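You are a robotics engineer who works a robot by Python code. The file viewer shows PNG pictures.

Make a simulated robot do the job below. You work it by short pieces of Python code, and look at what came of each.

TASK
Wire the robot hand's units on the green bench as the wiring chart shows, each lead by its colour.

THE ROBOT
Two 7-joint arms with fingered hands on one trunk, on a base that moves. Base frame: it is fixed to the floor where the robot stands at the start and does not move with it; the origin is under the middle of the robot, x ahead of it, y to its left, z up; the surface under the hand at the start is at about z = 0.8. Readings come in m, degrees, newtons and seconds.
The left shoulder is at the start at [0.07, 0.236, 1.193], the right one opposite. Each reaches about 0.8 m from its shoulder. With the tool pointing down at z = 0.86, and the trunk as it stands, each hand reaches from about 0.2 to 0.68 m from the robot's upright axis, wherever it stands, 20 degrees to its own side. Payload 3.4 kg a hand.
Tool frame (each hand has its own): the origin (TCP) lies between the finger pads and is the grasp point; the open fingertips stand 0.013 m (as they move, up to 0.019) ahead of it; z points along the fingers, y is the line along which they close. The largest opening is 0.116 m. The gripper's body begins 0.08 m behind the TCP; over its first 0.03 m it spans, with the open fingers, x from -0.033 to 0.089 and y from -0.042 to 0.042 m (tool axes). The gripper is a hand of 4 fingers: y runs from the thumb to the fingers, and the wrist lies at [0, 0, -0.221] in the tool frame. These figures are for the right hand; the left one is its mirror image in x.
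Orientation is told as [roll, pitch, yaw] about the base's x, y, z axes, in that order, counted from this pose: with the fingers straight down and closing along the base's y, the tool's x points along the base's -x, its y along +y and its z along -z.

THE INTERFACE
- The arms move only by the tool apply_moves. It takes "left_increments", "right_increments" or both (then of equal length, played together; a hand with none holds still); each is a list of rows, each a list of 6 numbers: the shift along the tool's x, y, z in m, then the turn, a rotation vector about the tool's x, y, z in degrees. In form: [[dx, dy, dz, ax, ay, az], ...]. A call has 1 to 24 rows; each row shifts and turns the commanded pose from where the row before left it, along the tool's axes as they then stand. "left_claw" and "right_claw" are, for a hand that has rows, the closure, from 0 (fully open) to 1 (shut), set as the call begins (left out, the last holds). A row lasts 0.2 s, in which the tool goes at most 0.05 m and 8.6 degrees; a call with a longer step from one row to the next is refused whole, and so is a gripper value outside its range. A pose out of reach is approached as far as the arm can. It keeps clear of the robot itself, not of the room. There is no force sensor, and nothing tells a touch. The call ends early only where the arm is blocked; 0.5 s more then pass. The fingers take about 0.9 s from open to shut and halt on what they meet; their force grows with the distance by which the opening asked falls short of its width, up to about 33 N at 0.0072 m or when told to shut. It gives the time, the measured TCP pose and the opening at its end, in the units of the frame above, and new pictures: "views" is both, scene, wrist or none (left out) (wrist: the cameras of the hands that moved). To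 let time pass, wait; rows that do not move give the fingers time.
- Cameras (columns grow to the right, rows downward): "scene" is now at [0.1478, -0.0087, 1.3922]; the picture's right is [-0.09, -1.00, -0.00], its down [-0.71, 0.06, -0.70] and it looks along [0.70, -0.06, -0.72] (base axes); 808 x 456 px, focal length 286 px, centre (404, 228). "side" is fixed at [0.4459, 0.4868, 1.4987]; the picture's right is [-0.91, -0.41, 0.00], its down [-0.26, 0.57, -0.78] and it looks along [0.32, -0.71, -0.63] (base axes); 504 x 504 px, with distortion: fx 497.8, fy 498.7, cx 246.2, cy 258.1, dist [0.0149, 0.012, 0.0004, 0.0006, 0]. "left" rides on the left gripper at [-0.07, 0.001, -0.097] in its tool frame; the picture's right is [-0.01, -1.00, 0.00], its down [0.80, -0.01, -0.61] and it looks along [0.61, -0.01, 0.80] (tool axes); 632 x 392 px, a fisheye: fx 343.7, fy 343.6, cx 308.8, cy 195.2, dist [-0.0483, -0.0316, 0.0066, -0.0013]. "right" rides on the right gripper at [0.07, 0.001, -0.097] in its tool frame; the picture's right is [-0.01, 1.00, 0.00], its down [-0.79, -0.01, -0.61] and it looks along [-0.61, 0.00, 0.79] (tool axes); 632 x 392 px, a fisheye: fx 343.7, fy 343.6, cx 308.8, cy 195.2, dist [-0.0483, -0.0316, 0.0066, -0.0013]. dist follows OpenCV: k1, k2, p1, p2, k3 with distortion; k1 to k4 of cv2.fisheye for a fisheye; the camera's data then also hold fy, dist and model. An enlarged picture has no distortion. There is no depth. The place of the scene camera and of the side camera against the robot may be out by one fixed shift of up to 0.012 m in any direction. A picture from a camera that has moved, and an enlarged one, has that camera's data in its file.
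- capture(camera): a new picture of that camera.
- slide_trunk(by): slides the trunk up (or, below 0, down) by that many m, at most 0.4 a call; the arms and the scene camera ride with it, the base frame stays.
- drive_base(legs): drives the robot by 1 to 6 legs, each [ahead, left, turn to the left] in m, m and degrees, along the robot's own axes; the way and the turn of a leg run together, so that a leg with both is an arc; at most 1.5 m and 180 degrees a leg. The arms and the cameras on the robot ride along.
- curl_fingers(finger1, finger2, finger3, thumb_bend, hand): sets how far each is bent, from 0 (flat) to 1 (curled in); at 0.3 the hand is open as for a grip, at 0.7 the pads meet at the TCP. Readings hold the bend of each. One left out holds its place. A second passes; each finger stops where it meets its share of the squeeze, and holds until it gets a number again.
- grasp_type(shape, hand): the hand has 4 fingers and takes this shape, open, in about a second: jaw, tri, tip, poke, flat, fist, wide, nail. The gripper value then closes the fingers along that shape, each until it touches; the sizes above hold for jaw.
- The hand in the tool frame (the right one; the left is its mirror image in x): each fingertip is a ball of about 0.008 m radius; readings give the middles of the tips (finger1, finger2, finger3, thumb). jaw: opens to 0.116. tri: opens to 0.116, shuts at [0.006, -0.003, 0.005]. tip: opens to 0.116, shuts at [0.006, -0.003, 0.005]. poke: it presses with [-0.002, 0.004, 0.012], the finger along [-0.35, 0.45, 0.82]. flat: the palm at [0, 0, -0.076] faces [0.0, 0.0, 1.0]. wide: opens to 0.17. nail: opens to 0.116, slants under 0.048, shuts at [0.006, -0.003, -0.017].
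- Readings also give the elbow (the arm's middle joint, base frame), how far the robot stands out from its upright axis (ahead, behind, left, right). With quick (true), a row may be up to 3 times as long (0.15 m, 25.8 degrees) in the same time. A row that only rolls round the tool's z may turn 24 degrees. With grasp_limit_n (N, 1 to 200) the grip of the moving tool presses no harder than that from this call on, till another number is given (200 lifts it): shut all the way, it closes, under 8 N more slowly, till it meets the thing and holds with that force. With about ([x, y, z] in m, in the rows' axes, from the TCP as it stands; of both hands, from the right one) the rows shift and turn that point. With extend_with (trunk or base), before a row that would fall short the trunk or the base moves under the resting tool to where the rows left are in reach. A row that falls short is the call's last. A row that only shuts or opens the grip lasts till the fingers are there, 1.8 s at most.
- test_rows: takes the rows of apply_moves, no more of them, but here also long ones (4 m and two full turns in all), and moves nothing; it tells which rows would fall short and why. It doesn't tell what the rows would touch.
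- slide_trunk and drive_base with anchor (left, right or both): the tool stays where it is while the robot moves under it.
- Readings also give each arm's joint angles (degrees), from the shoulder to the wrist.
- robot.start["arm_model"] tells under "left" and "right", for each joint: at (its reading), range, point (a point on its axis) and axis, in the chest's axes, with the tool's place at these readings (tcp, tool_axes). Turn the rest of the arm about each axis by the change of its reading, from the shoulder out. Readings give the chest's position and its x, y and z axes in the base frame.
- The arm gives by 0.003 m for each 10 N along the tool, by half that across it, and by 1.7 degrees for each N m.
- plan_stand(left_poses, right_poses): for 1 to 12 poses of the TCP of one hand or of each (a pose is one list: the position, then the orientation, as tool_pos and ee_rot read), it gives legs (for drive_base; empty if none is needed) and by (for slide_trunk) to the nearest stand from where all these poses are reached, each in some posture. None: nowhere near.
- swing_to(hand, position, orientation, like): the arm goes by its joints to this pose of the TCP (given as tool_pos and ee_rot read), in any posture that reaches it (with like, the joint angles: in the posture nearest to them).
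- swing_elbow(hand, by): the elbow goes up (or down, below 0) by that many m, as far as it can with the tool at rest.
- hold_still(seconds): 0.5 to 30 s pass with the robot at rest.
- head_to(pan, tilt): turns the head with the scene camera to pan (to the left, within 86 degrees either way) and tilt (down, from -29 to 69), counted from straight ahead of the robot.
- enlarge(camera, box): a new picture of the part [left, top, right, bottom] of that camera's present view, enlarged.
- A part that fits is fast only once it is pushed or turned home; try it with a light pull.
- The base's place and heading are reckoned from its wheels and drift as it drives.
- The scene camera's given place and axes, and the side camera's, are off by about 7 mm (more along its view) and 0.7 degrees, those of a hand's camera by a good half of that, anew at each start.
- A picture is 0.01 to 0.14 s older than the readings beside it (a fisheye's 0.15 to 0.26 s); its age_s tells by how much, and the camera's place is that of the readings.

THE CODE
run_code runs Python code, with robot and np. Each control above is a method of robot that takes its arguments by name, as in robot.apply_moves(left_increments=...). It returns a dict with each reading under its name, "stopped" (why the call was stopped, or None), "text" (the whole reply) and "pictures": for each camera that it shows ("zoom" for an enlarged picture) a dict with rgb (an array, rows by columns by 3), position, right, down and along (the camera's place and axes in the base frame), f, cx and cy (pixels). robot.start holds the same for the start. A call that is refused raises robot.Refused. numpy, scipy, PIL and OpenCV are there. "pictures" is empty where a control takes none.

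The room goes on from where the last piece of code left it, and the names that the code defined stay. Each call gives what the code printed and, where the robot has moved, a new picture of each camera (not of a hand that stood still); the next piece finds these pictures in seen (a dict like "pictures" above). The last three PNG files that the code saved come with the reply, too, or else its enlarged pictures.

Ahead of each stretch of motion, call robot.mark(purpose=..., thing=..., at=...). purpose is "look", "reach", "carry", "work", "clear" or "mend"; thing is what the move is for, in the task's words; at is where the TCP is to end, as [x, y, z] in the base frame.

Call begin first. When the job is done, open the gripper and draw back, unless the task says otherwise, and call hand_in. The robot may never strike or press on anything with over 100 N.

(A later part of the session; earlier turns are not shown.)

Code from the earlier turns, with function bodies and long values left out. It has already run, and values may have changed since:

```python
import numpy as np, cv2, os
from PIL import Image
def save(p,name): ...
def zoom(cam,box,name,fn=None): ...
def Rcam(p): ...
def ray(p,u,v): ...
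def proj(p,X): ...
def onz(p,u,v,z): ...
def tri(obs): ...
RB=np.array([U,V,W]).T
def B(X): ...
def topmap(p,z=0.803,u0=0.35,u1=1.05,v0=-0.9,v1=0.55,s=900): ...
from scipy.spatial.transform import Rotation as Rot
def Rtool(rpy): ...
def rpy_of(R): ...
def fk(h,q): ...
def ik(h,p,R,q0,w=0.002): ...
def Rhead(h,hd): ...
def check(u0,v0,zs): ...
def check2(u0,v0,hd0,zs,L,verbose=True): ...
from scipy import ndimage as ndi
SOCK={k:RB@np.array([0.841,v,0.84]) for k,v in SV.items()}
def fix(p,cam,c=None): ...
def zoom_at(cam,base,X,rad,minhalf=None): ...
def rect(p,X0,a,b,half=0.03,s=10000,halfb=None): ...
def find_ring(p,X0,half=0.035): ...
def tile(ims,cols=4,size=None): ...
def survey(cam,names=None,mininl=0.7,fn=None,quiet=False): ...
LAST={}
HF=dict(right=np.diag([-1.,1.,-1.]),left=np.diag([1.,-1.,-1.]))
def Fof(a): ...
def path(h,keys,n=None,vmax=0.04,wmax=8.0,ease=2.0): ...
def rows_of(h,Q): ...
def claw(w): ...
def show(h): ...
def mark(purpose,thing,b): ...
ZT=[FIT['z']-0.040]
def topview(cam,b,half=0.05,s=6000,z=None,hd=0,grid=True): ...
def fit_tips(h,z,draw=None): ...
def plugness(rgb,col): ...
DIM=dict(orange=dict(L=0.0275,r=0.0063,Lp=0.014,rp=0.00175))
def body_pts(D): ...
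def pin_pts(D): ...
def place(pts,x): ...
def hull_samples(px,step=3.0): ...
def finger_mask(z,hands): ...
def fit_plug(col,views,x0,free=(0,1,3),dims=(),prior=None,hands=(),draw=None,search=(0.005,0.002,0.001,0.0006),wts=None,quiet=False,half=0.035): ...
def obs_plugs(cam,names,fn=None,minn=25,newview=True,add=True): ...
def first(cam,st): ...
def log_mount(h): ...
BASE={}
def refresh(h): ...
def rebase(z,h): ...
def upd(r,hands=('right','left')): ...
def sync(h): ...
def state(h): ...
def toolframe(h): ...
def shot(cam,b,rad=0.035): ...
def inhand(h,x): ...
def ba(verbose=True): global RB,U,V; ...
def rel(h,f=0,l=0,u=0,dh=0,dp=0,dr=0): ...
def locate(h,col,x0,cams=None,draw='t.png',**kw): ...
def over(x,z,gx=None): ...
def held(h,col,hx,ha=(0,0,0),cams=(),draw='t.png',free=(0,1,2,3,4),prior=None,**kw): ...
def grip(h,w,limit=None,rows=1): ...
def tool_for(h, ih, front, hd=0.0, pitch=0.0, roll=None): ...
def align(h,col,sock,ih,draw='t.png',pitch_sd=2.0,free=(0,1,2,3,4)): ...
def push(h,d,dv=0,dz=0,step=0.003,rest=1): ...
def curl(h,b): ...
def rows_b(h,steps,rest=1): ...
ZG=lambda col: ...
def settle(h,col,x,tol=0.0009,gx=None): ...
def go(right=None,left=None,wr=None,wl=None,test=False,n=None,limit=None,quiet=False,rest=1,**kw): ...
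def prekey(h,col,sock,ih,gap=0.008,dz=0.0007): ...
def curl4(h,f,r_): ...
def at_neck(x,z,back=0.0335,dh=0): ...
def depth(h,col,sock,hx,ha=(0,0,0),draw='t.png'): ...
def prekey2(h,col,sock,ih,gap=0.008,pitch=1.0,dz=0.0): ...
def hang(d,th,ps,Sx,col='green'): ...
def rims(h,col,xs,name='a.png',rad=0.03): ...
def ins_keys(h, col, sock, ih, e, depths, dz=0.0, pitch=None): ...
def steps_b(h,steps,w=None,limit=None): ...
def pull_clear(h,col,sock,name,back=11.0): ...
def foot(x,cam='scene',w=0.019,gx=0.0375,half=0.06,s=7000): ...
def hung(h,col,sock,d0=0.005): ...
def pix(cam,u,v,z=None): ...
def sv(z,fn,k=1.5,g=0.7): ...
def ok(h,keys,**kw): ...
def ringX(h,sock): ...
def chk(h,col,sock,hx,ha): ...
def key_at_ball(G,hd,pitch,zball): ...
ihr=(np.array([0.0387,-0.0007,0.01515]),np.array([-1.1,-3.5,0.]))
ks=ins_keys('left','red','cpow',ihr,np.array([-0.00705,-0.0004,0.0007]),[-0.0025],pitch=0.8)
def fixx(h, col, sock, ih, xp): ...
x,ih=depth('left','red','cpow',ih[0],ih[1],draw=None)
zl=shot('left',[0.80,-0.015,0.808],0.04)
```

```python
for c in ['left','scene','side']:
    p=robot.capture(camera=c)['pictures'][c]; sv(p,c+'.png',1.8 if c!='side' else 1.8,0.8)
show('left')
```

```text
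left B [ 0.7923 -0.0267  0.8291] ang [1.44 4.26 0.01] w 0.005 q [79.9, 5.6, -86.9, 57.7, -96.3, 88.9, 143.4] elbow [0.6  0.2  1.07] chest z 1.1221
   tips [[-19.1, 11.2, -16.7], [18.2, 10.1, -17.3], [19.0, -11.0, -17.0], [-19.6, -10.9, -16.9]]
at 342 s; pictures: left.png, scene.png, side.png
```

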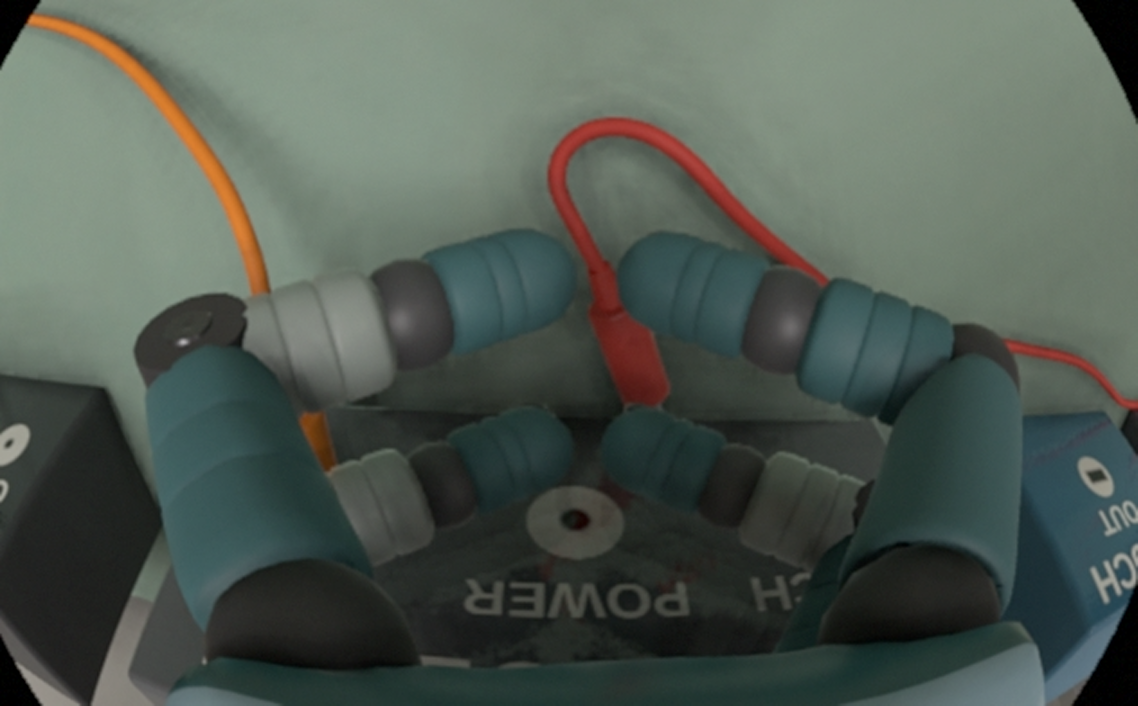

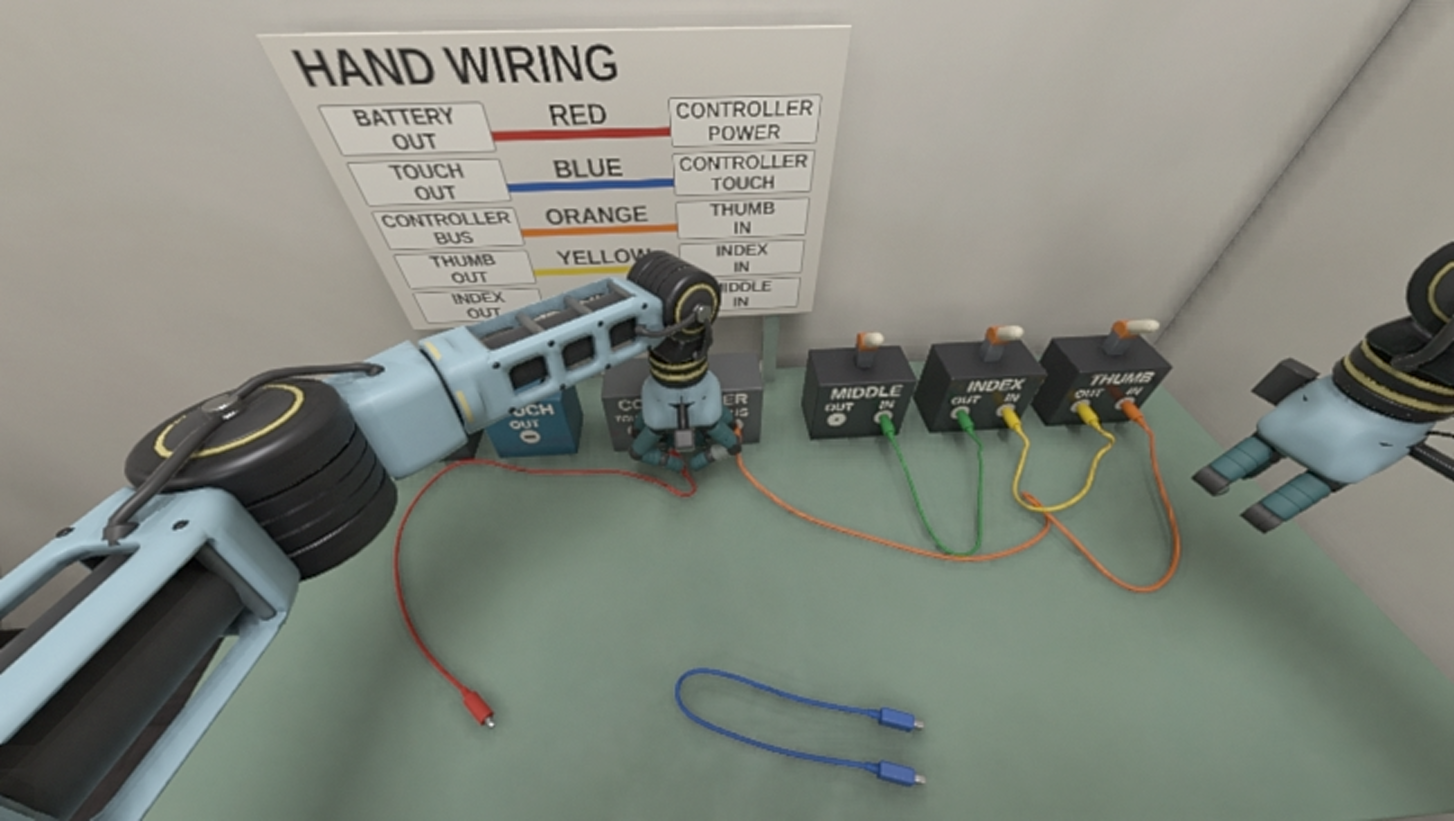

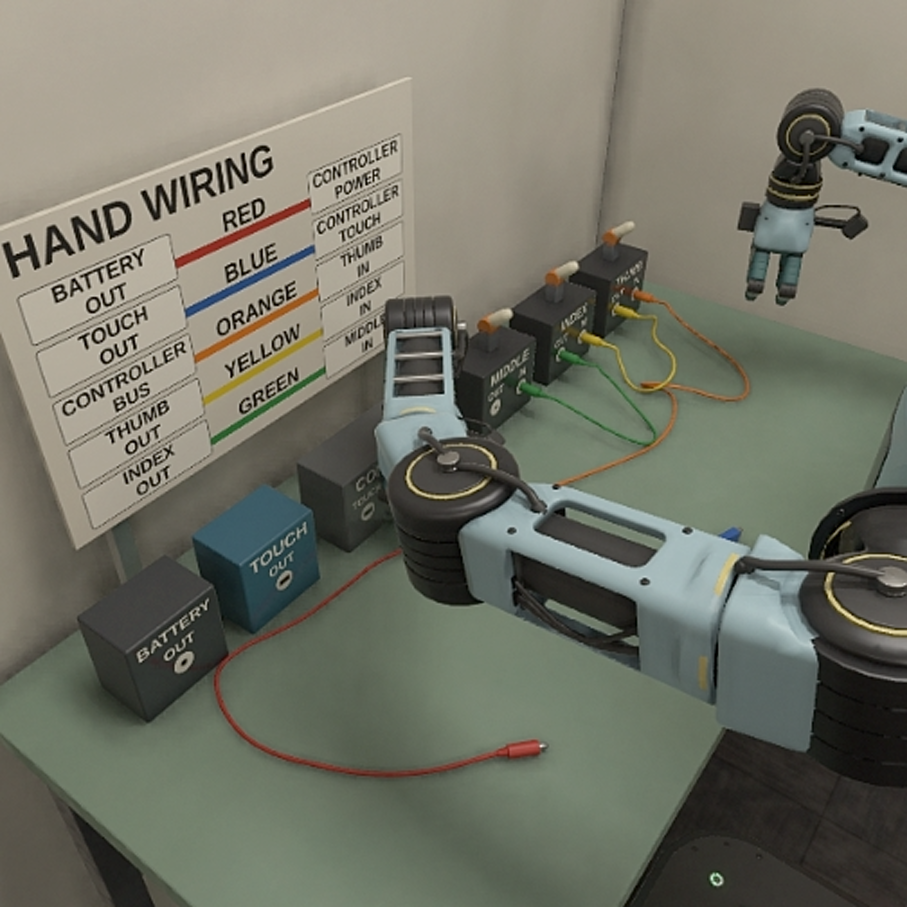

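```python
ims=[]
for h in ('left','right'):
    p,a,F=state(h); T=p+np.array(LAST[h+'_fingertips'])@(F@HF[h]).T
    print(h,[B(t).round(4) for t in T])
    for cam in (h,'scene'):
        z=shot(cam,B(T.mean(0)),0.035 if cam==h else 0.045)
        if z is not None: ims.append(cv2.resize(sv(z,None,1,0.6),(900,int(900*z['rgb'].shape[0]/z['rgb'].shape[1]))))
print([i.shape for i in ims])
Image.fromarray(np.vstack(ims[:2])).save('a.png'); Image.fromarray(np.vstack(ims[2:])).save('b.png')
print({k:v for k,v in LAST.items() if 'left' in k})
```

```text
left [array([ 0.7747, -0.0383,  0.8472]), array([ 0.8119, -0.0363,  0.845 ]), array([ 0.8122, -0.0152,  0.8447]), array([ 0.7737, -0.0162,  0.8474])]
right [array([ 0.5939, -0.4895,  0.9561]), array([ 0.6299, -0.4763,  0.9567]), array([ 0.6444, -0.5144,  0.9577]), array([ 0.6077, -0.5279,  0.9567])]
[(900, 900, 3), (507, 900, 3), (900, 900, 3), (507, 900, 3)]
{'left_tool_pos': [0.7662, -0.203, 0.8301], 'left_ee_rot': [0.0, -4.3, 168.6], 'left_grip_width': 0.005, 'left_shape': 'nail', 'left_bend': [0.73, 0.74, 0.73, 0.49], 'left_fingertips': [[-0.0191, 0.0112, -0.0167], [0.0182, 0.0101, -0.0173], [0.019, -0.011, -0.017], [-0.0196, -0.0109, -0.0169]], 'left_joint angles': [79.9, 5.6, -86.9, 57.7, -96.3, 88.9, 143.4], 'left_elbow': [0.6276, 0.0584, 1.0747], 'trunk travel left (down, up)': [-0.629, 0.311], "left joints allow a turn about the tool's z of": [310.0, -30.0]}
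at 342 s; pictures: a.png, b.png
```

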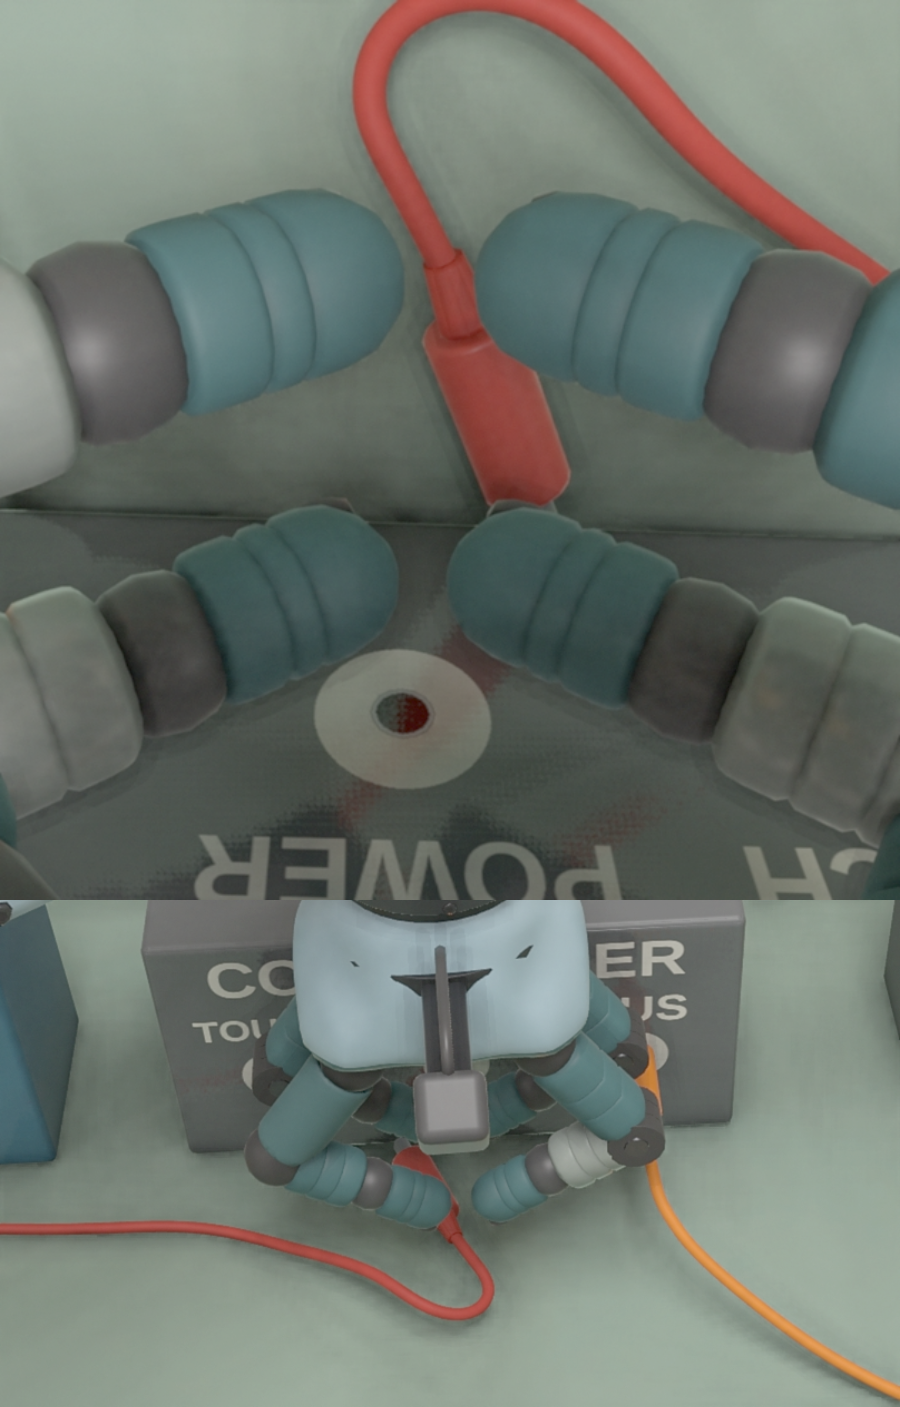

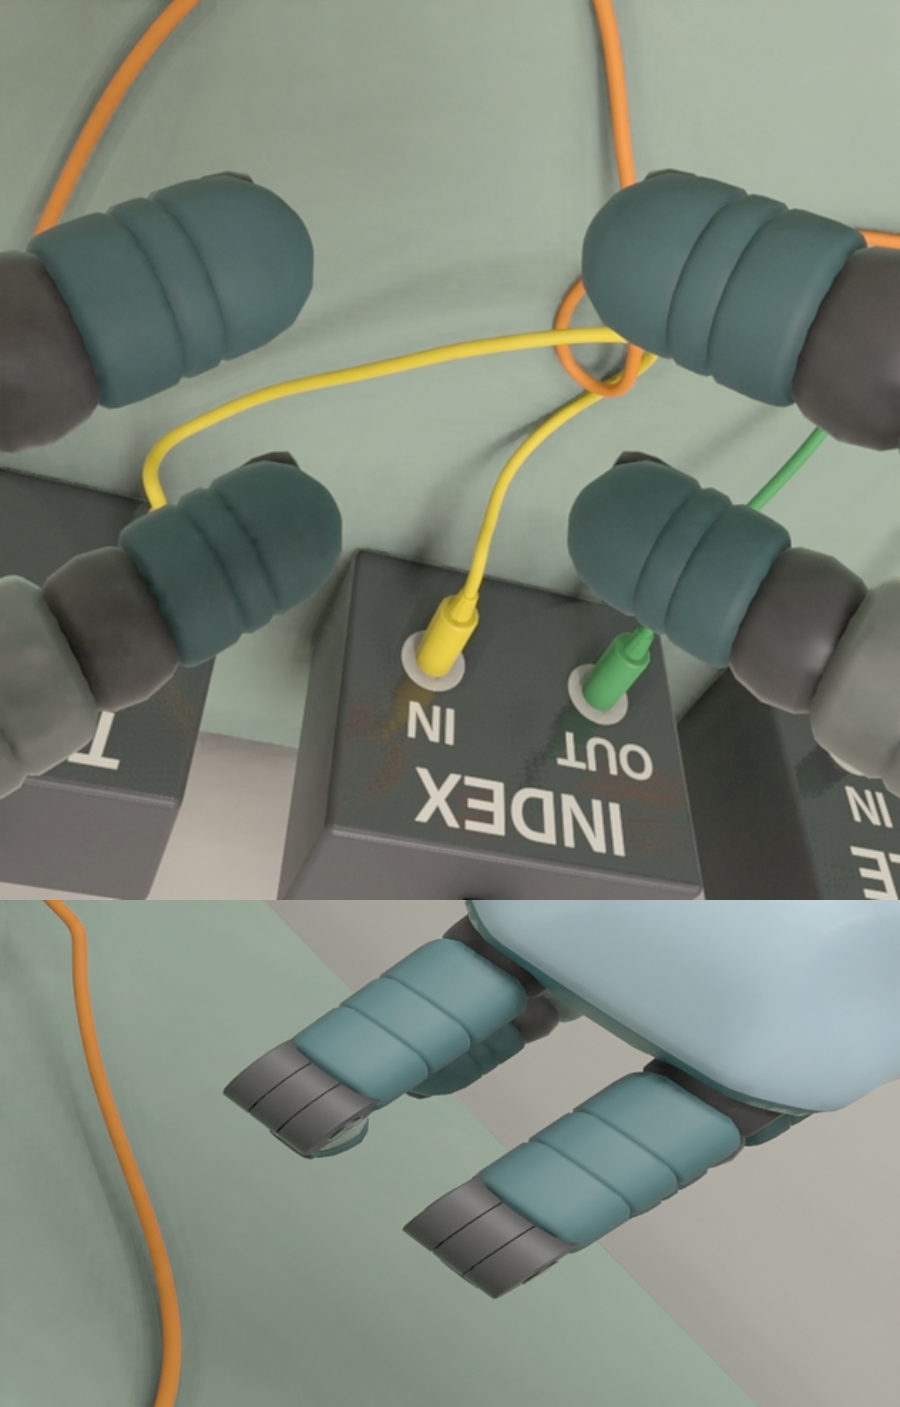

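```python
x=locate('left','red',[0.828,-0.009,22],cams=['left'],free=(0,1,3))
xr1=x.copy()
print(ok('left',[[0.788,-0.021,0.874,10,0,0],[0.7925,-0.019,0.832,10,0,0],[0.7925,-0.019,0.813,10,0,0]]))
```

```text
red front [ 0.8268 -0.0085  0.8072] ang [23.1  0.   0. ] {} n [105] med res px 0.04
True
at 342 s; pictures: scene, side, t.png
```

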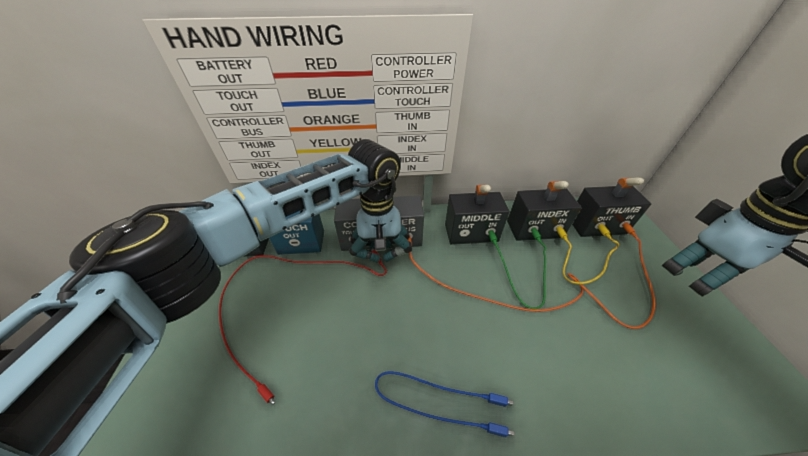

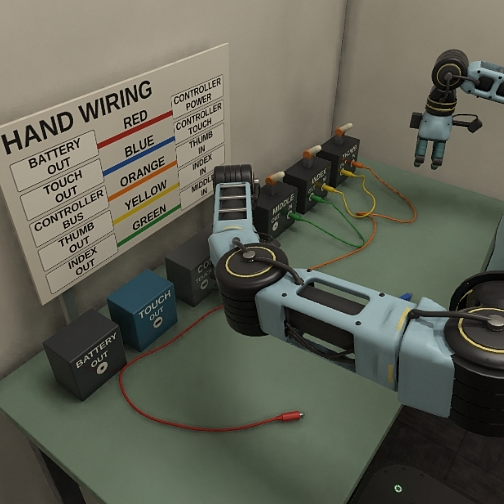

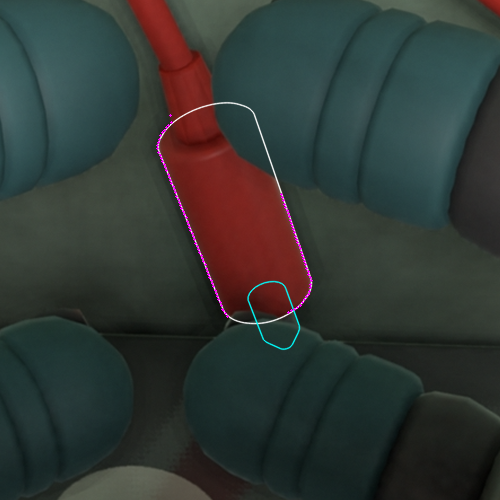

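```python
mark('mend','red plug',[0.7926,-0.0192,0.814])
go(left=[[0.790,-0.020,0.872,8,0,0]],rest=0)
upd(robot.grasp_type(shape='jaw',hand='left')); show('left')
go(left=[[0.790,-0.020,0.871,8,0,0],[0.790,-0.020,0.870,8,0,0],[0.7905,-0.020,0.862,9,0,0],[0.7915,-0.0195,0.838,10,0,0]],wl=0.024,vmax=0.012,rest=2)
print(LAST['left_bend'])
p,a,F=state('left'); T=p+np.array(LAST['left_fingertips'])@(F@HF['left']).T
ims=[]
for cam in ('left','scene'):
    z=shot(cam,B(T.mean(0))+[0,0,0.0 if cam=='left' else 0.03],0.045 if cam=='left' else 0.06)
    ims.append(cv2.resize(sv(z,None,1,0.6),(900,int(900*z['rgb'].shape[0]/z['rgb'].shape[1]))))
Image.fromarray(np.vstack(ims)).save('a.png')
```

```text
left B [ 0.7906 -0.0198  0.8706] ang [ 7.94 -0.22 -0.05] w 0.005 q [83.6, 11.1, -85.5, 68.8, -97.2, 90.5, 155.3] elbow [0.6  0.22 1.09] chest z 1.1221
   tips [[-19.1, 11.2, -16.7], [18.2, 10.1, -17.3], [19.0, -11.0, -17.0], [-19.6, -10.9, -16.9]]
left B [ 0.7908 -0.0198  0.8709] ang [ 7.86 -0.14 -0.05] w 0.115 q [83.7, 11.0, -85.5, 68.7, -97.2, 90.6, 155.2] elbow [0.6  0.22 1.09] chest z 1.1221
   tips [[-19.3, 64.1, 4.2], [18.8, 65.1, 5.1], [18.5, -65.3, 5.2], [-19.1, -63.4, 4.9]]
left B [ 0.7907 -0.0199  0.8383] ang [ 9.75 -0.06  0.07] w 0.0237 q [80.8, 10.2, -87.1, 66.7, -98.9, 87.5, 156.1] elbow [0.6  0.22 1.08] chest z 1.1221
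   tips [[-19.1, 18.7, 4.7], [19.2, 19.6, 4.8], [18.9, -19.0, 5.6], [-18.7, -19.7, 3.5]]
[0.62, 0.62, 0.62, 0.62]
at 346 s; pictures: scene, left, side, a.png
```

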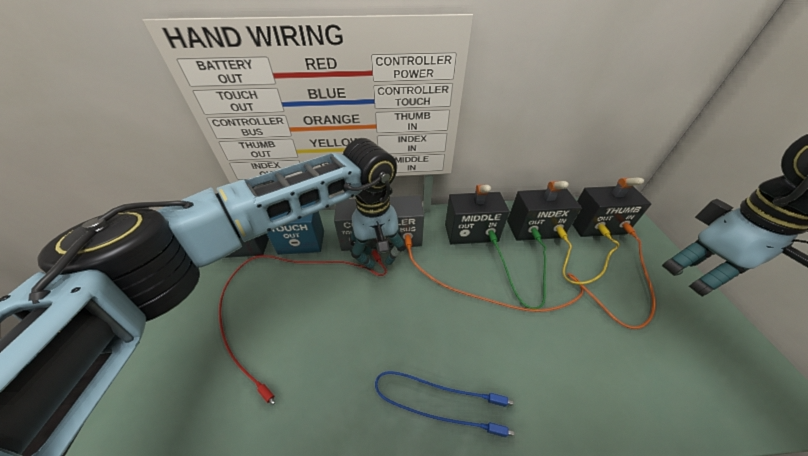

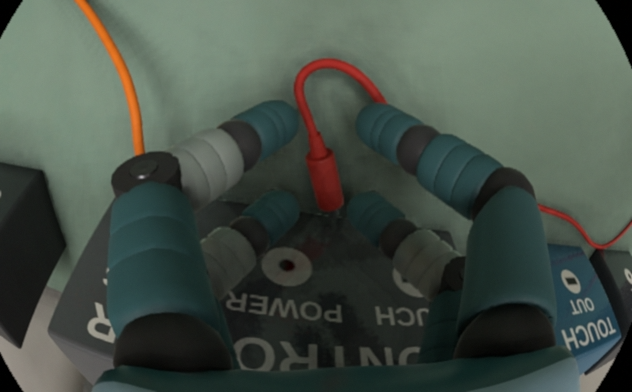

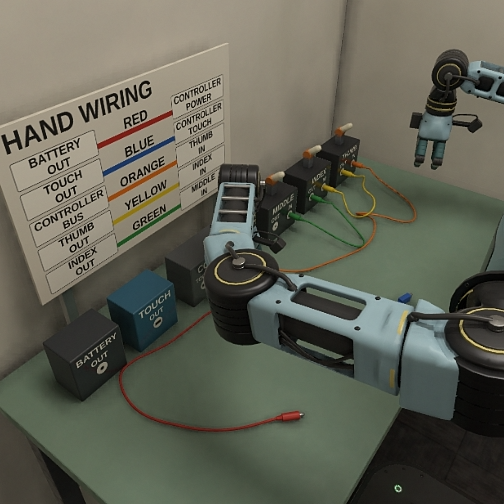

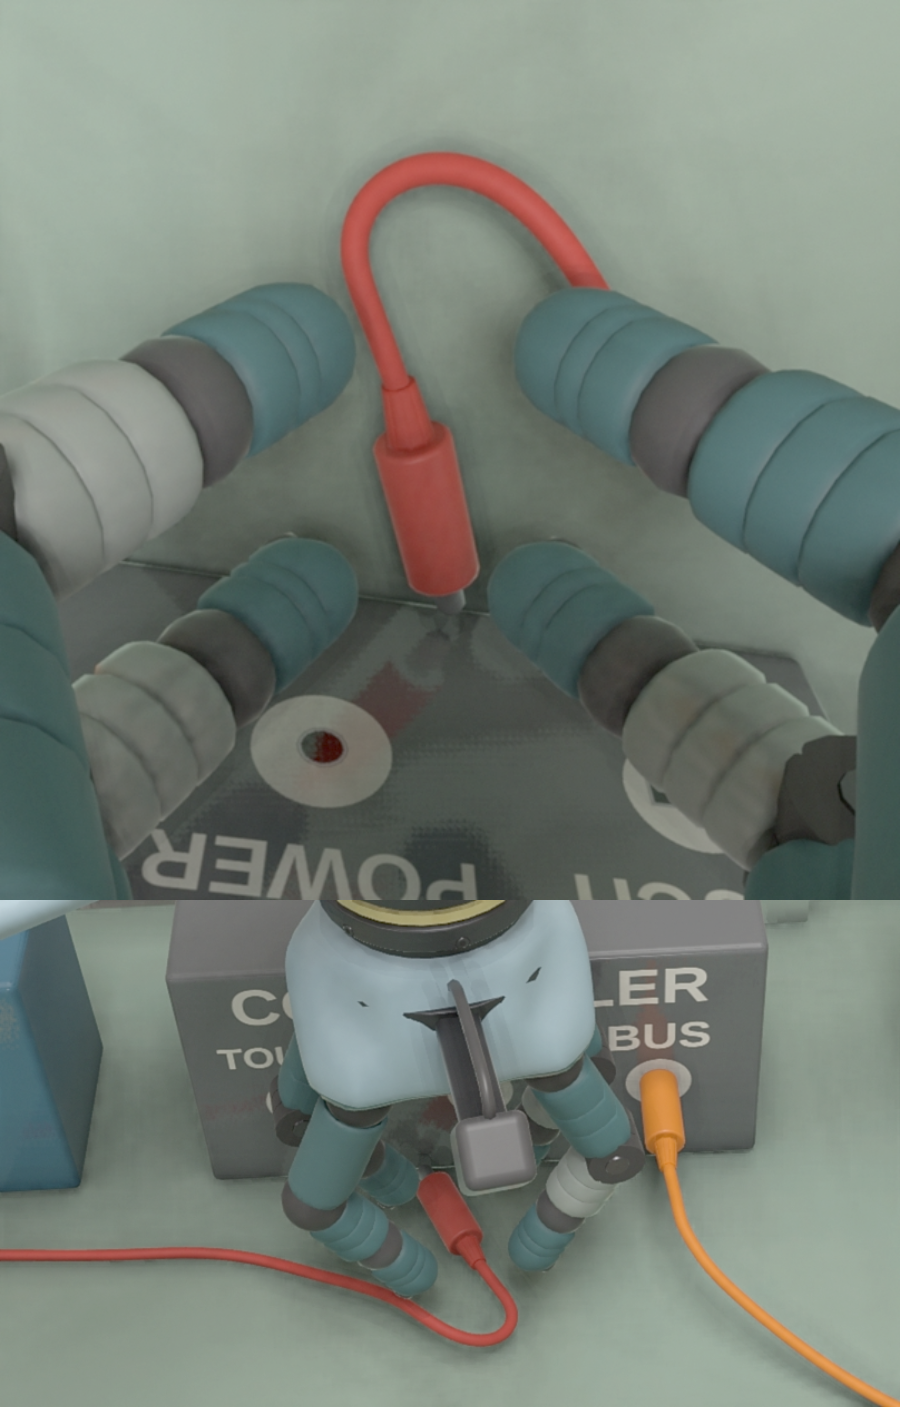

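```python
x=locate('left','red',[0.8268,-0.0085,23],cams=['left','scene'],free=(0,1,3),wts=[1,0.01],draw=None)
x=locate('left','red',[0.8268,-0.0085,23],cams=['left'],free=(0,1,2,3,4),draw=None)
c=[0.79,-0.015]; ims=[]
for cam in ('left','scene'):
    im=topview(cam,c,half=0.05,s=8000,z=ZT[0]+0.003)
    for hd,tcp in ((8,(0.7924,-0.0178)),):
        for sx in (-1,1):
            for sy in (-1,1):
                q=np.array(tcp)+B(Fof([hd,0,0])@np.array([sx*0.019,sy*0.018,0]))[:2]
                cv2.circle(im,(int(400-(q[1]-c[1])*8000),int(400-(q[0]-c[0])*8000)),64,(255,255,0),1)
    ims.append(im)
Image.fromarray(np.hstack(ims)).save('a.png')
```

```text
red front [ 0.8263 -0.0088  0.8072] ang [23.2  0.   0. ] {} n [158, 63] med res px 0.08
red front [ 0.8265 -0.0087  0.807 ] ang [23.4 -1.4  0. ] {} n [157] med res px 0.09
at 346 s; pictures: a.png
```

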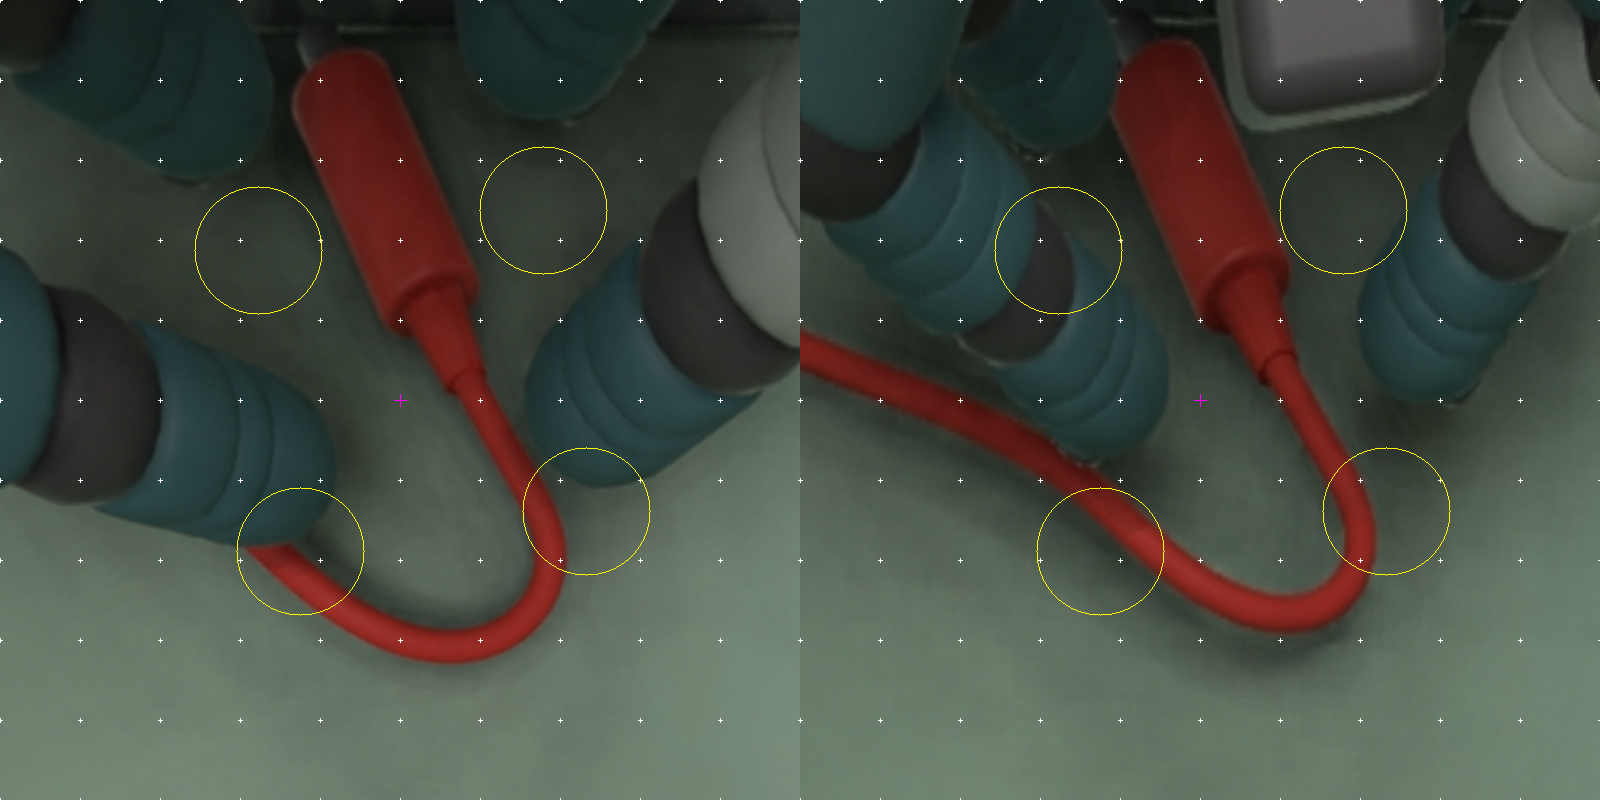

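```python
from scipy.interpolate import CubicSpline
from scipy.optimize import least_squares
from scipy.spatial import cKDTree
c=[0.79,-0.015]
zl=shot('left',[0.79,-0.012,0.808],0.06); zs_=shot('scene',[0.79,-0.012,0.808],0.06)
xl,_,_=fit_plug('red',[zl],np.r_[0.8263,-0.0088,0.8072,23.2],hands=['left']); xs_,_,_=fit_plug('red',[zs_],np.r_[0.8263,-0.0088,0.8072,23.2],hands=['left'])
offs=RB@(xs_[:3]-xl[:3]); print('scene offset',B(offs)*1000)
def ridge(z,col):
    pl=plugness(z['rgb'],col)[0]; m=(pl>0.5).astype(np.uint8); d=cv2.distanceTransform(m,cv2.DIST_L2,5); return ndi.gaussian_filter(d,1.5)
RL,RS=ridge(zl,'red'),ridge(zs_,'red')
def onplane(cam_z,uv,z): 
    X=RB@np.array([uv[0],uv[1],z]); return X
# initial guess from the left top view, raised along the rays
pts=[(0.7925,-0.0232,0.0065),(0.783,-0.029,0.007),(0.773,-0.0335,0.009),(0.763,-0.030,0.013),(0.7594,-0.021,0.015),(0.763,-0.009,0.015),(0.771,0.001,0.014)]
P0=[]
for u,v,hh in pts:
    X=RB@np.array([u,v,ZT[0]+0.003]); C=zl['position']; P0.append(B(C+(X-C)*(ZT[0]+hh-C[2])/(X[2]-C[2])))
P0=np.array(P0); d0=B(Fof([xl[3],0,0])[:,0]); E=xl[:3]-d0*0.038; P0[0]=E
def curve(y):
    P=np.vstack([E,y.reshape(-1,3)]); t=np.r_[0,np.cumsum(np.linalg.norm(np.diff(P0,axis=0),axis=1))]; f=CubicSpline(t,P,bc_type=((1,-d0),'natural')); tt=np.linspace(0,t[-1],50); return f(tt),f(tt,2),tt
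def centre(z,R_,X):
    px=proj(z,X); t=np.gradient(px,axis=0); n=np.c_[-t[:,1],t[:,0]]; n/=np.linalg.norm(n,axis=1)[:,None]; rs=np.arange(-25,25.1,0.25)
    pr=ndi.map_coordinates(R_,[px[:,1,None]-.5+n[:,1,None]*rs,px[:,0,None]-.5+n[:,0,None]*rs],order=1); w=pr**3; return px+n*((w*rs).sum(1)/(w.sum(1)+1e-9))[:,None],n,pr.max(1)
y=P0[1:].ravel()
for it in range(5):
    Q=curve(y)[0]@RB.T; A=centre(zl,RL,Q); S_=centre(zs_,RS,Q+offs)
    def res(y):
        q,dd,tt=curve(y); Q=q@RB.T
        return np.r_[((proj(zl,Q)-A[0])*A[1]).sum(1)*(A[2]>2),((proj(zs_,Q+offs)-S_[0])*S_[1]).sum(1)*(S_[2]>1.5),dd[:,2]*0.03,(y-P0[1:].ravel())*100]
    y=least_squares(res,y,loss='soft_l1',x_scale=0.001).x
q,dd,tt=curve(y)
for i in range(0,50,3): print('s %.0f'%(tt[i]*1000),(q[i]-[0,0,ZT[0]]).round(4))
ims=[]
for z,o in ((zl,0),(zs_,offs)):
    im=np.asarray(z['rgb']).astype(np.uint8).copy()
    for p_ in proj(z,q@RB.T+o): cv2.circle(im,(int(p_[0]),int(p_[1])),1,(255,255,0),-1)
    ims.append(cv2.resize(im,(800,int(800*im.shape[0]/im.shape[1]))))
Image.fromarray(np.vstack(ims)).save('a.png')
```

```text
red front [ 0.8264 -0.0087  0.8072] ang [23.3  0.   0. ] {} n [81] med res px 0.00
red front [ 0.8266 -0.0099  0.8072] ang [22.9  0.   0. ] {} n [64] med res px 0.25
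scene offset [ 0.1959 -1.1304  0.    ]
s 0 [ 0.7915 -0.0238  0.0065]
s 4 [ 0.7866 -0.0265  0.0065]
s 8 [ 0.7803 -0.0303  0.0065]
s 12 [ 0.7743 -0.0332  0.0065]
s 17 [ 0.7696 -0.0342  0.0067]
s 21 [ 0.766  -0.0336  0.007 ]
s 25 [ 0.7633 -0.0323  0.0074]
s 29 [ 0.7613 -0.0305  0.0079]
s 33 [ 0.7597 -0.0286  0.0085]
s 37 [ 0.7586 -0.0265  0.0093]
s 41 [ 0.7579 -0.0243  0.0103]
s 46 [ 0.7575 -0.0218  0.0113]
s 50 [ 0.7577 -0.0189  0.0124]
s 54 [ 0.7586 -0.0156  0.0135]
s 58 [ 0.7604 -0.0119  0.0146]
s 62 [ 0.7632 -0.0078  0.0156]
s 66 [ 0.7664 -0.0036  0.0166]
at 346 s; pictures: a.png
```

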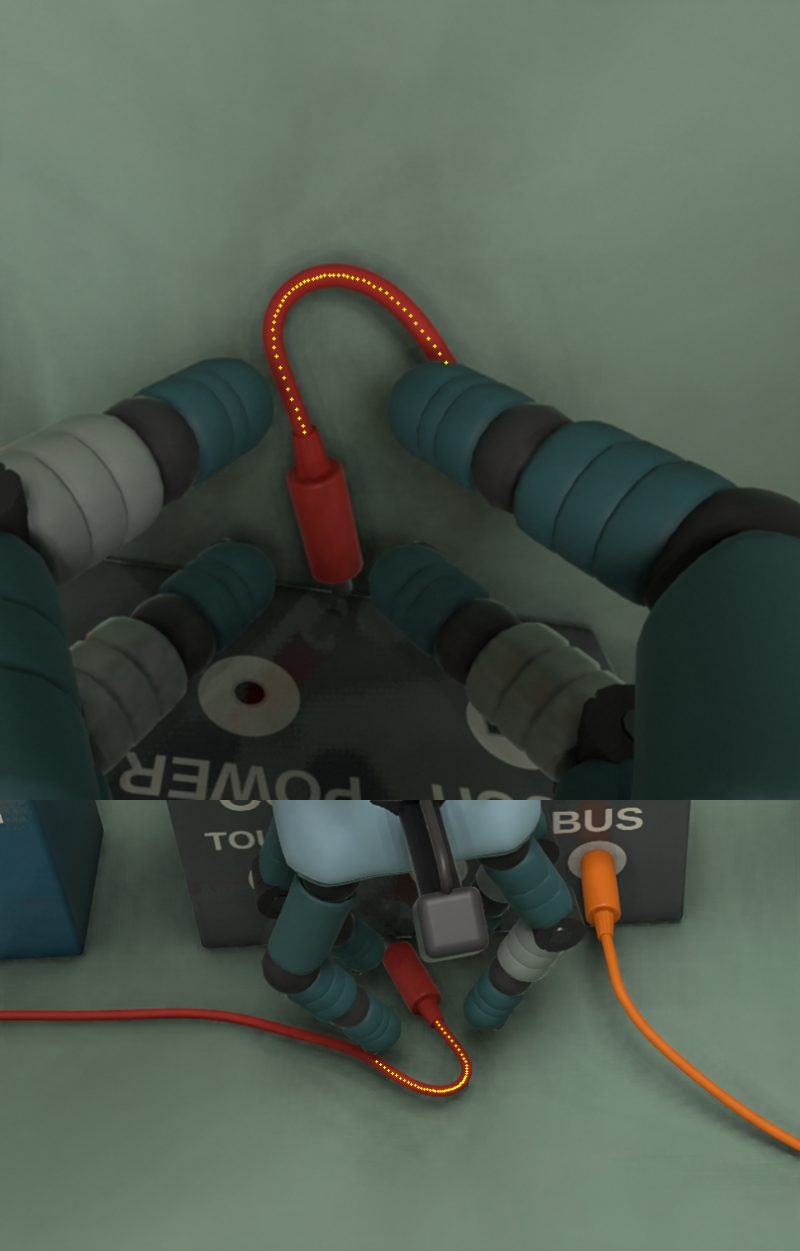

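```python
mark('reach','red plug',[0.7923,-0.0197,0.8135])
go(left=[[0.7923,-0.0197,0.826,13,0.5,0],[0.7923,-0.0197,0.8128,13,1,0]],wl=0.021,vmax=0.006,rest=2)
x=locate('left','red',[0.8264,-0.0087,23],cams=['left'],free=(0,1,2,3),draw='t.png'); ih=inhand('left',x); print((ih[0]*1000).round(2),ih[1].round(1))
p,a,F=state('left'); T=p+np.array(LAST['left_fingertips'])@(F@HF['left']).T; print([(B(t)-[0,0,ZT[0]]).round(4) for t in T])
```

```text
left B [ 0.793  -0.0195  0.8141] ang [13.17  1.01 -0.14] w 0.0207 q [78.4, 8.9, -87.9, 63.2, -99.6, 85.3, 157.6] elbow [0.6  0.21 1.07] chest z 1.1222
   tips [[-19.1, 18.7, 4.7], [18.9, 18.4, 4.8], [18.9, -19.0, 5.6], [-18.9, -19.3, 4.8]]
red front [ 0.8245 -0.0038  0.8076] ang [28.6  0.   0. ] {} n [139] med res px 0.23
[34.36  8.13 -5.89] [15.4 -1.  -0.1]
[array([ 0.7786, -0.0421,  0.0091]), array([ 0.8156, -0.0332,  0.0083]), array([0.807 , 0.0032, 0.0074]), array([ 0.7702, -0.0051,  0.0089])]
at 348 s; pictures: scene, left, side, t.png
```

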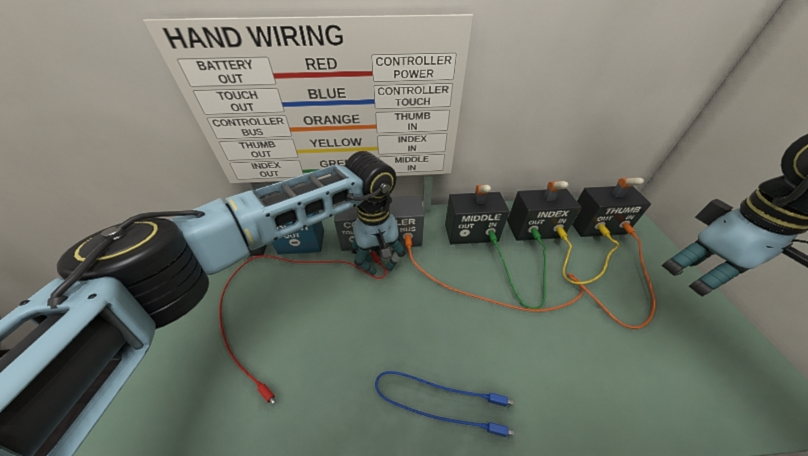

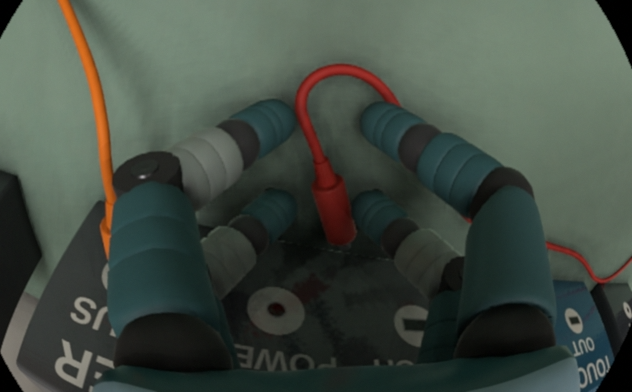

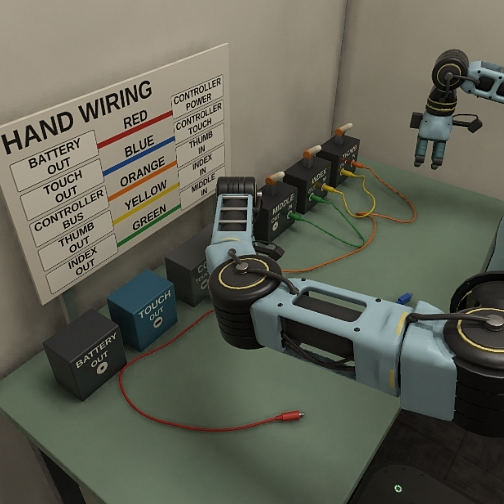

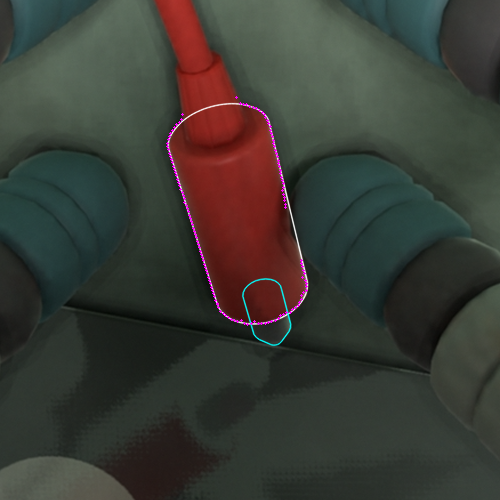

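```python
grip('left',0.0055,limit=6,rows=5)
x,ih,zs=held('left','red',np.array([0.035,0,-0.0065]),(0,0,0),prior={4:2.0})
p,a,F=state('left'); T=p+np.array(LAST['left_fingertips'])@(F@HF['left']).T; print([(B(t)-[0,0,ZT[0]]).round(4) for t in T],LAST['left_bend'])
```

```text
left B [ 0.7931 -0.0197  0.814 ] ang [13.18  0.93 -0.07] w 0.007 q [78.4, 8.9, -87.9, 63.2, -99.6, 85.3, 157.6] elbow [0.6  0.21 1.07] chest z 1.1221
   tips [[-19.1, 9.3, 2.4], [19.0, 10.4, 4.0], [18.8, -14.1, 5.4], [-19.4, -8.1, 2.4]]
red front [ 0.8275 -0.0099  0.8078] ang [14.6  0.2 -0.1] {} n [75] med res px 0.25
in hand mm [35.79  1.66 -5.61] ang [ 1.44 -0.77 -0.02] clock 349.5
[array([ 0.7766, -0.0331,  0.0112]), array([ 0.8139, -0.0255,  0.009 ]), array([ 0.8081, -0.0017,  0.0076]), array([ 0.7723, -0.0162,  0.0112])] [0.7, 0.69, 0.66, 0.69]
at 351 s; pictures: scene, left, side, t.png
```

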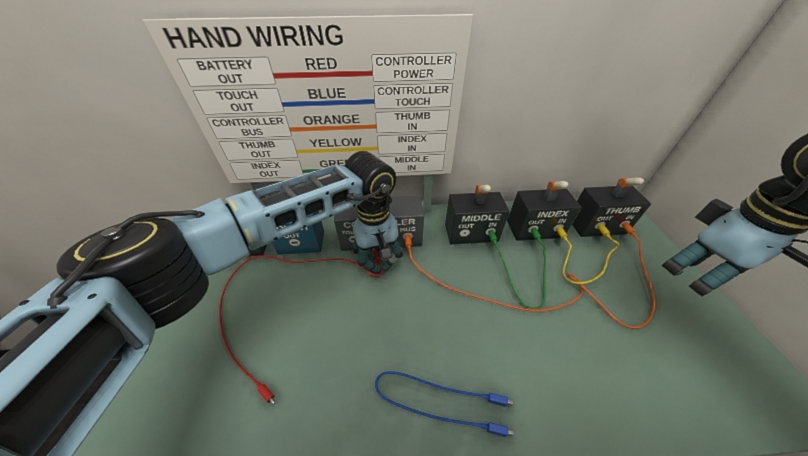

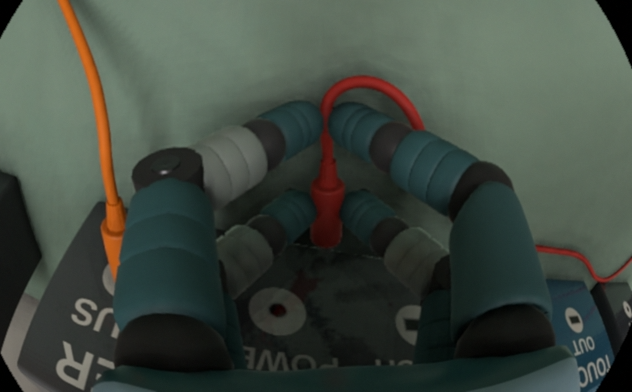

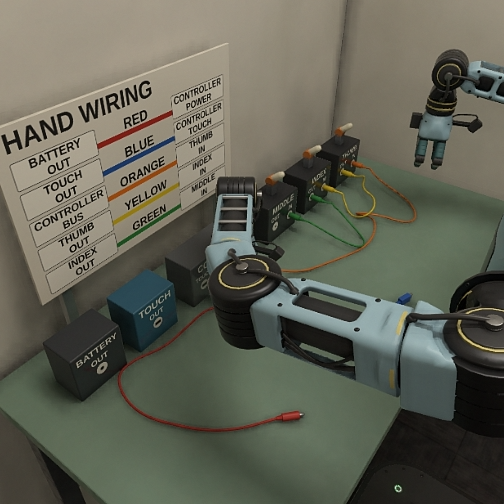

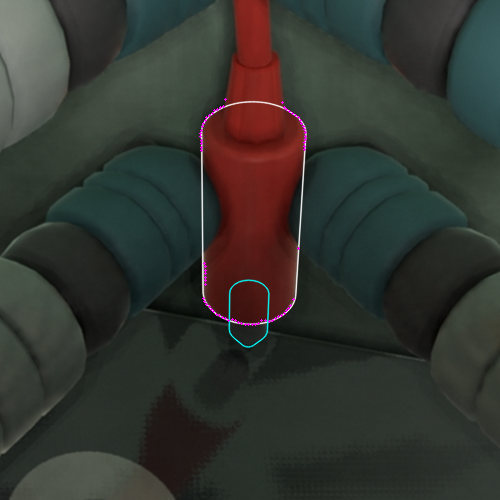

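```python
mark('carry','red plug to CONTROLLER POWER',[0.785,-0.029,0.846])
ih0=ih
go(left=[[0.7915,-0.0203,0.8185,12.5,1,0],[0.786,-0.0235,0.822,8,1,0]],vmax=0.005,wmax=3,rest=2)
x,ih,zs=held('left','red',ih0[0],ih0[1],prior={4:3.0})
sv(zs[0],'a.png',1.5,0.6)
print(LAST['left_bend'])
```

```text
left B [ 0.7858 -0.0236  0.8209] ang [ 7.83  1.05 -0.03] w 0.007 q [79.1, 9.5, -87.9, 65.9, -99.2, 86.2, 154.2] elbow [0.6  0.21 1.07] chest z 1.1221
   tips [[-19.1, 9.3, 2.4], [19.0, 10.4, 4.0], [17.9, -13.9, 3.6], [-19.4, -8.1, 2.4]]
red front [ 0.821  -0.0173  0.8141] ang [ 9.   0.8 -0. ] {} n [84] med res px 0.27
in hand mm [35.85  1.48 -6.14] ang [ 1.22 -0.21 -0.02] clock 353.5
[0.7, 0.69, 0.66, 0.69]
at 354 s; pictures: scene, left, side, t.png, a.png
```

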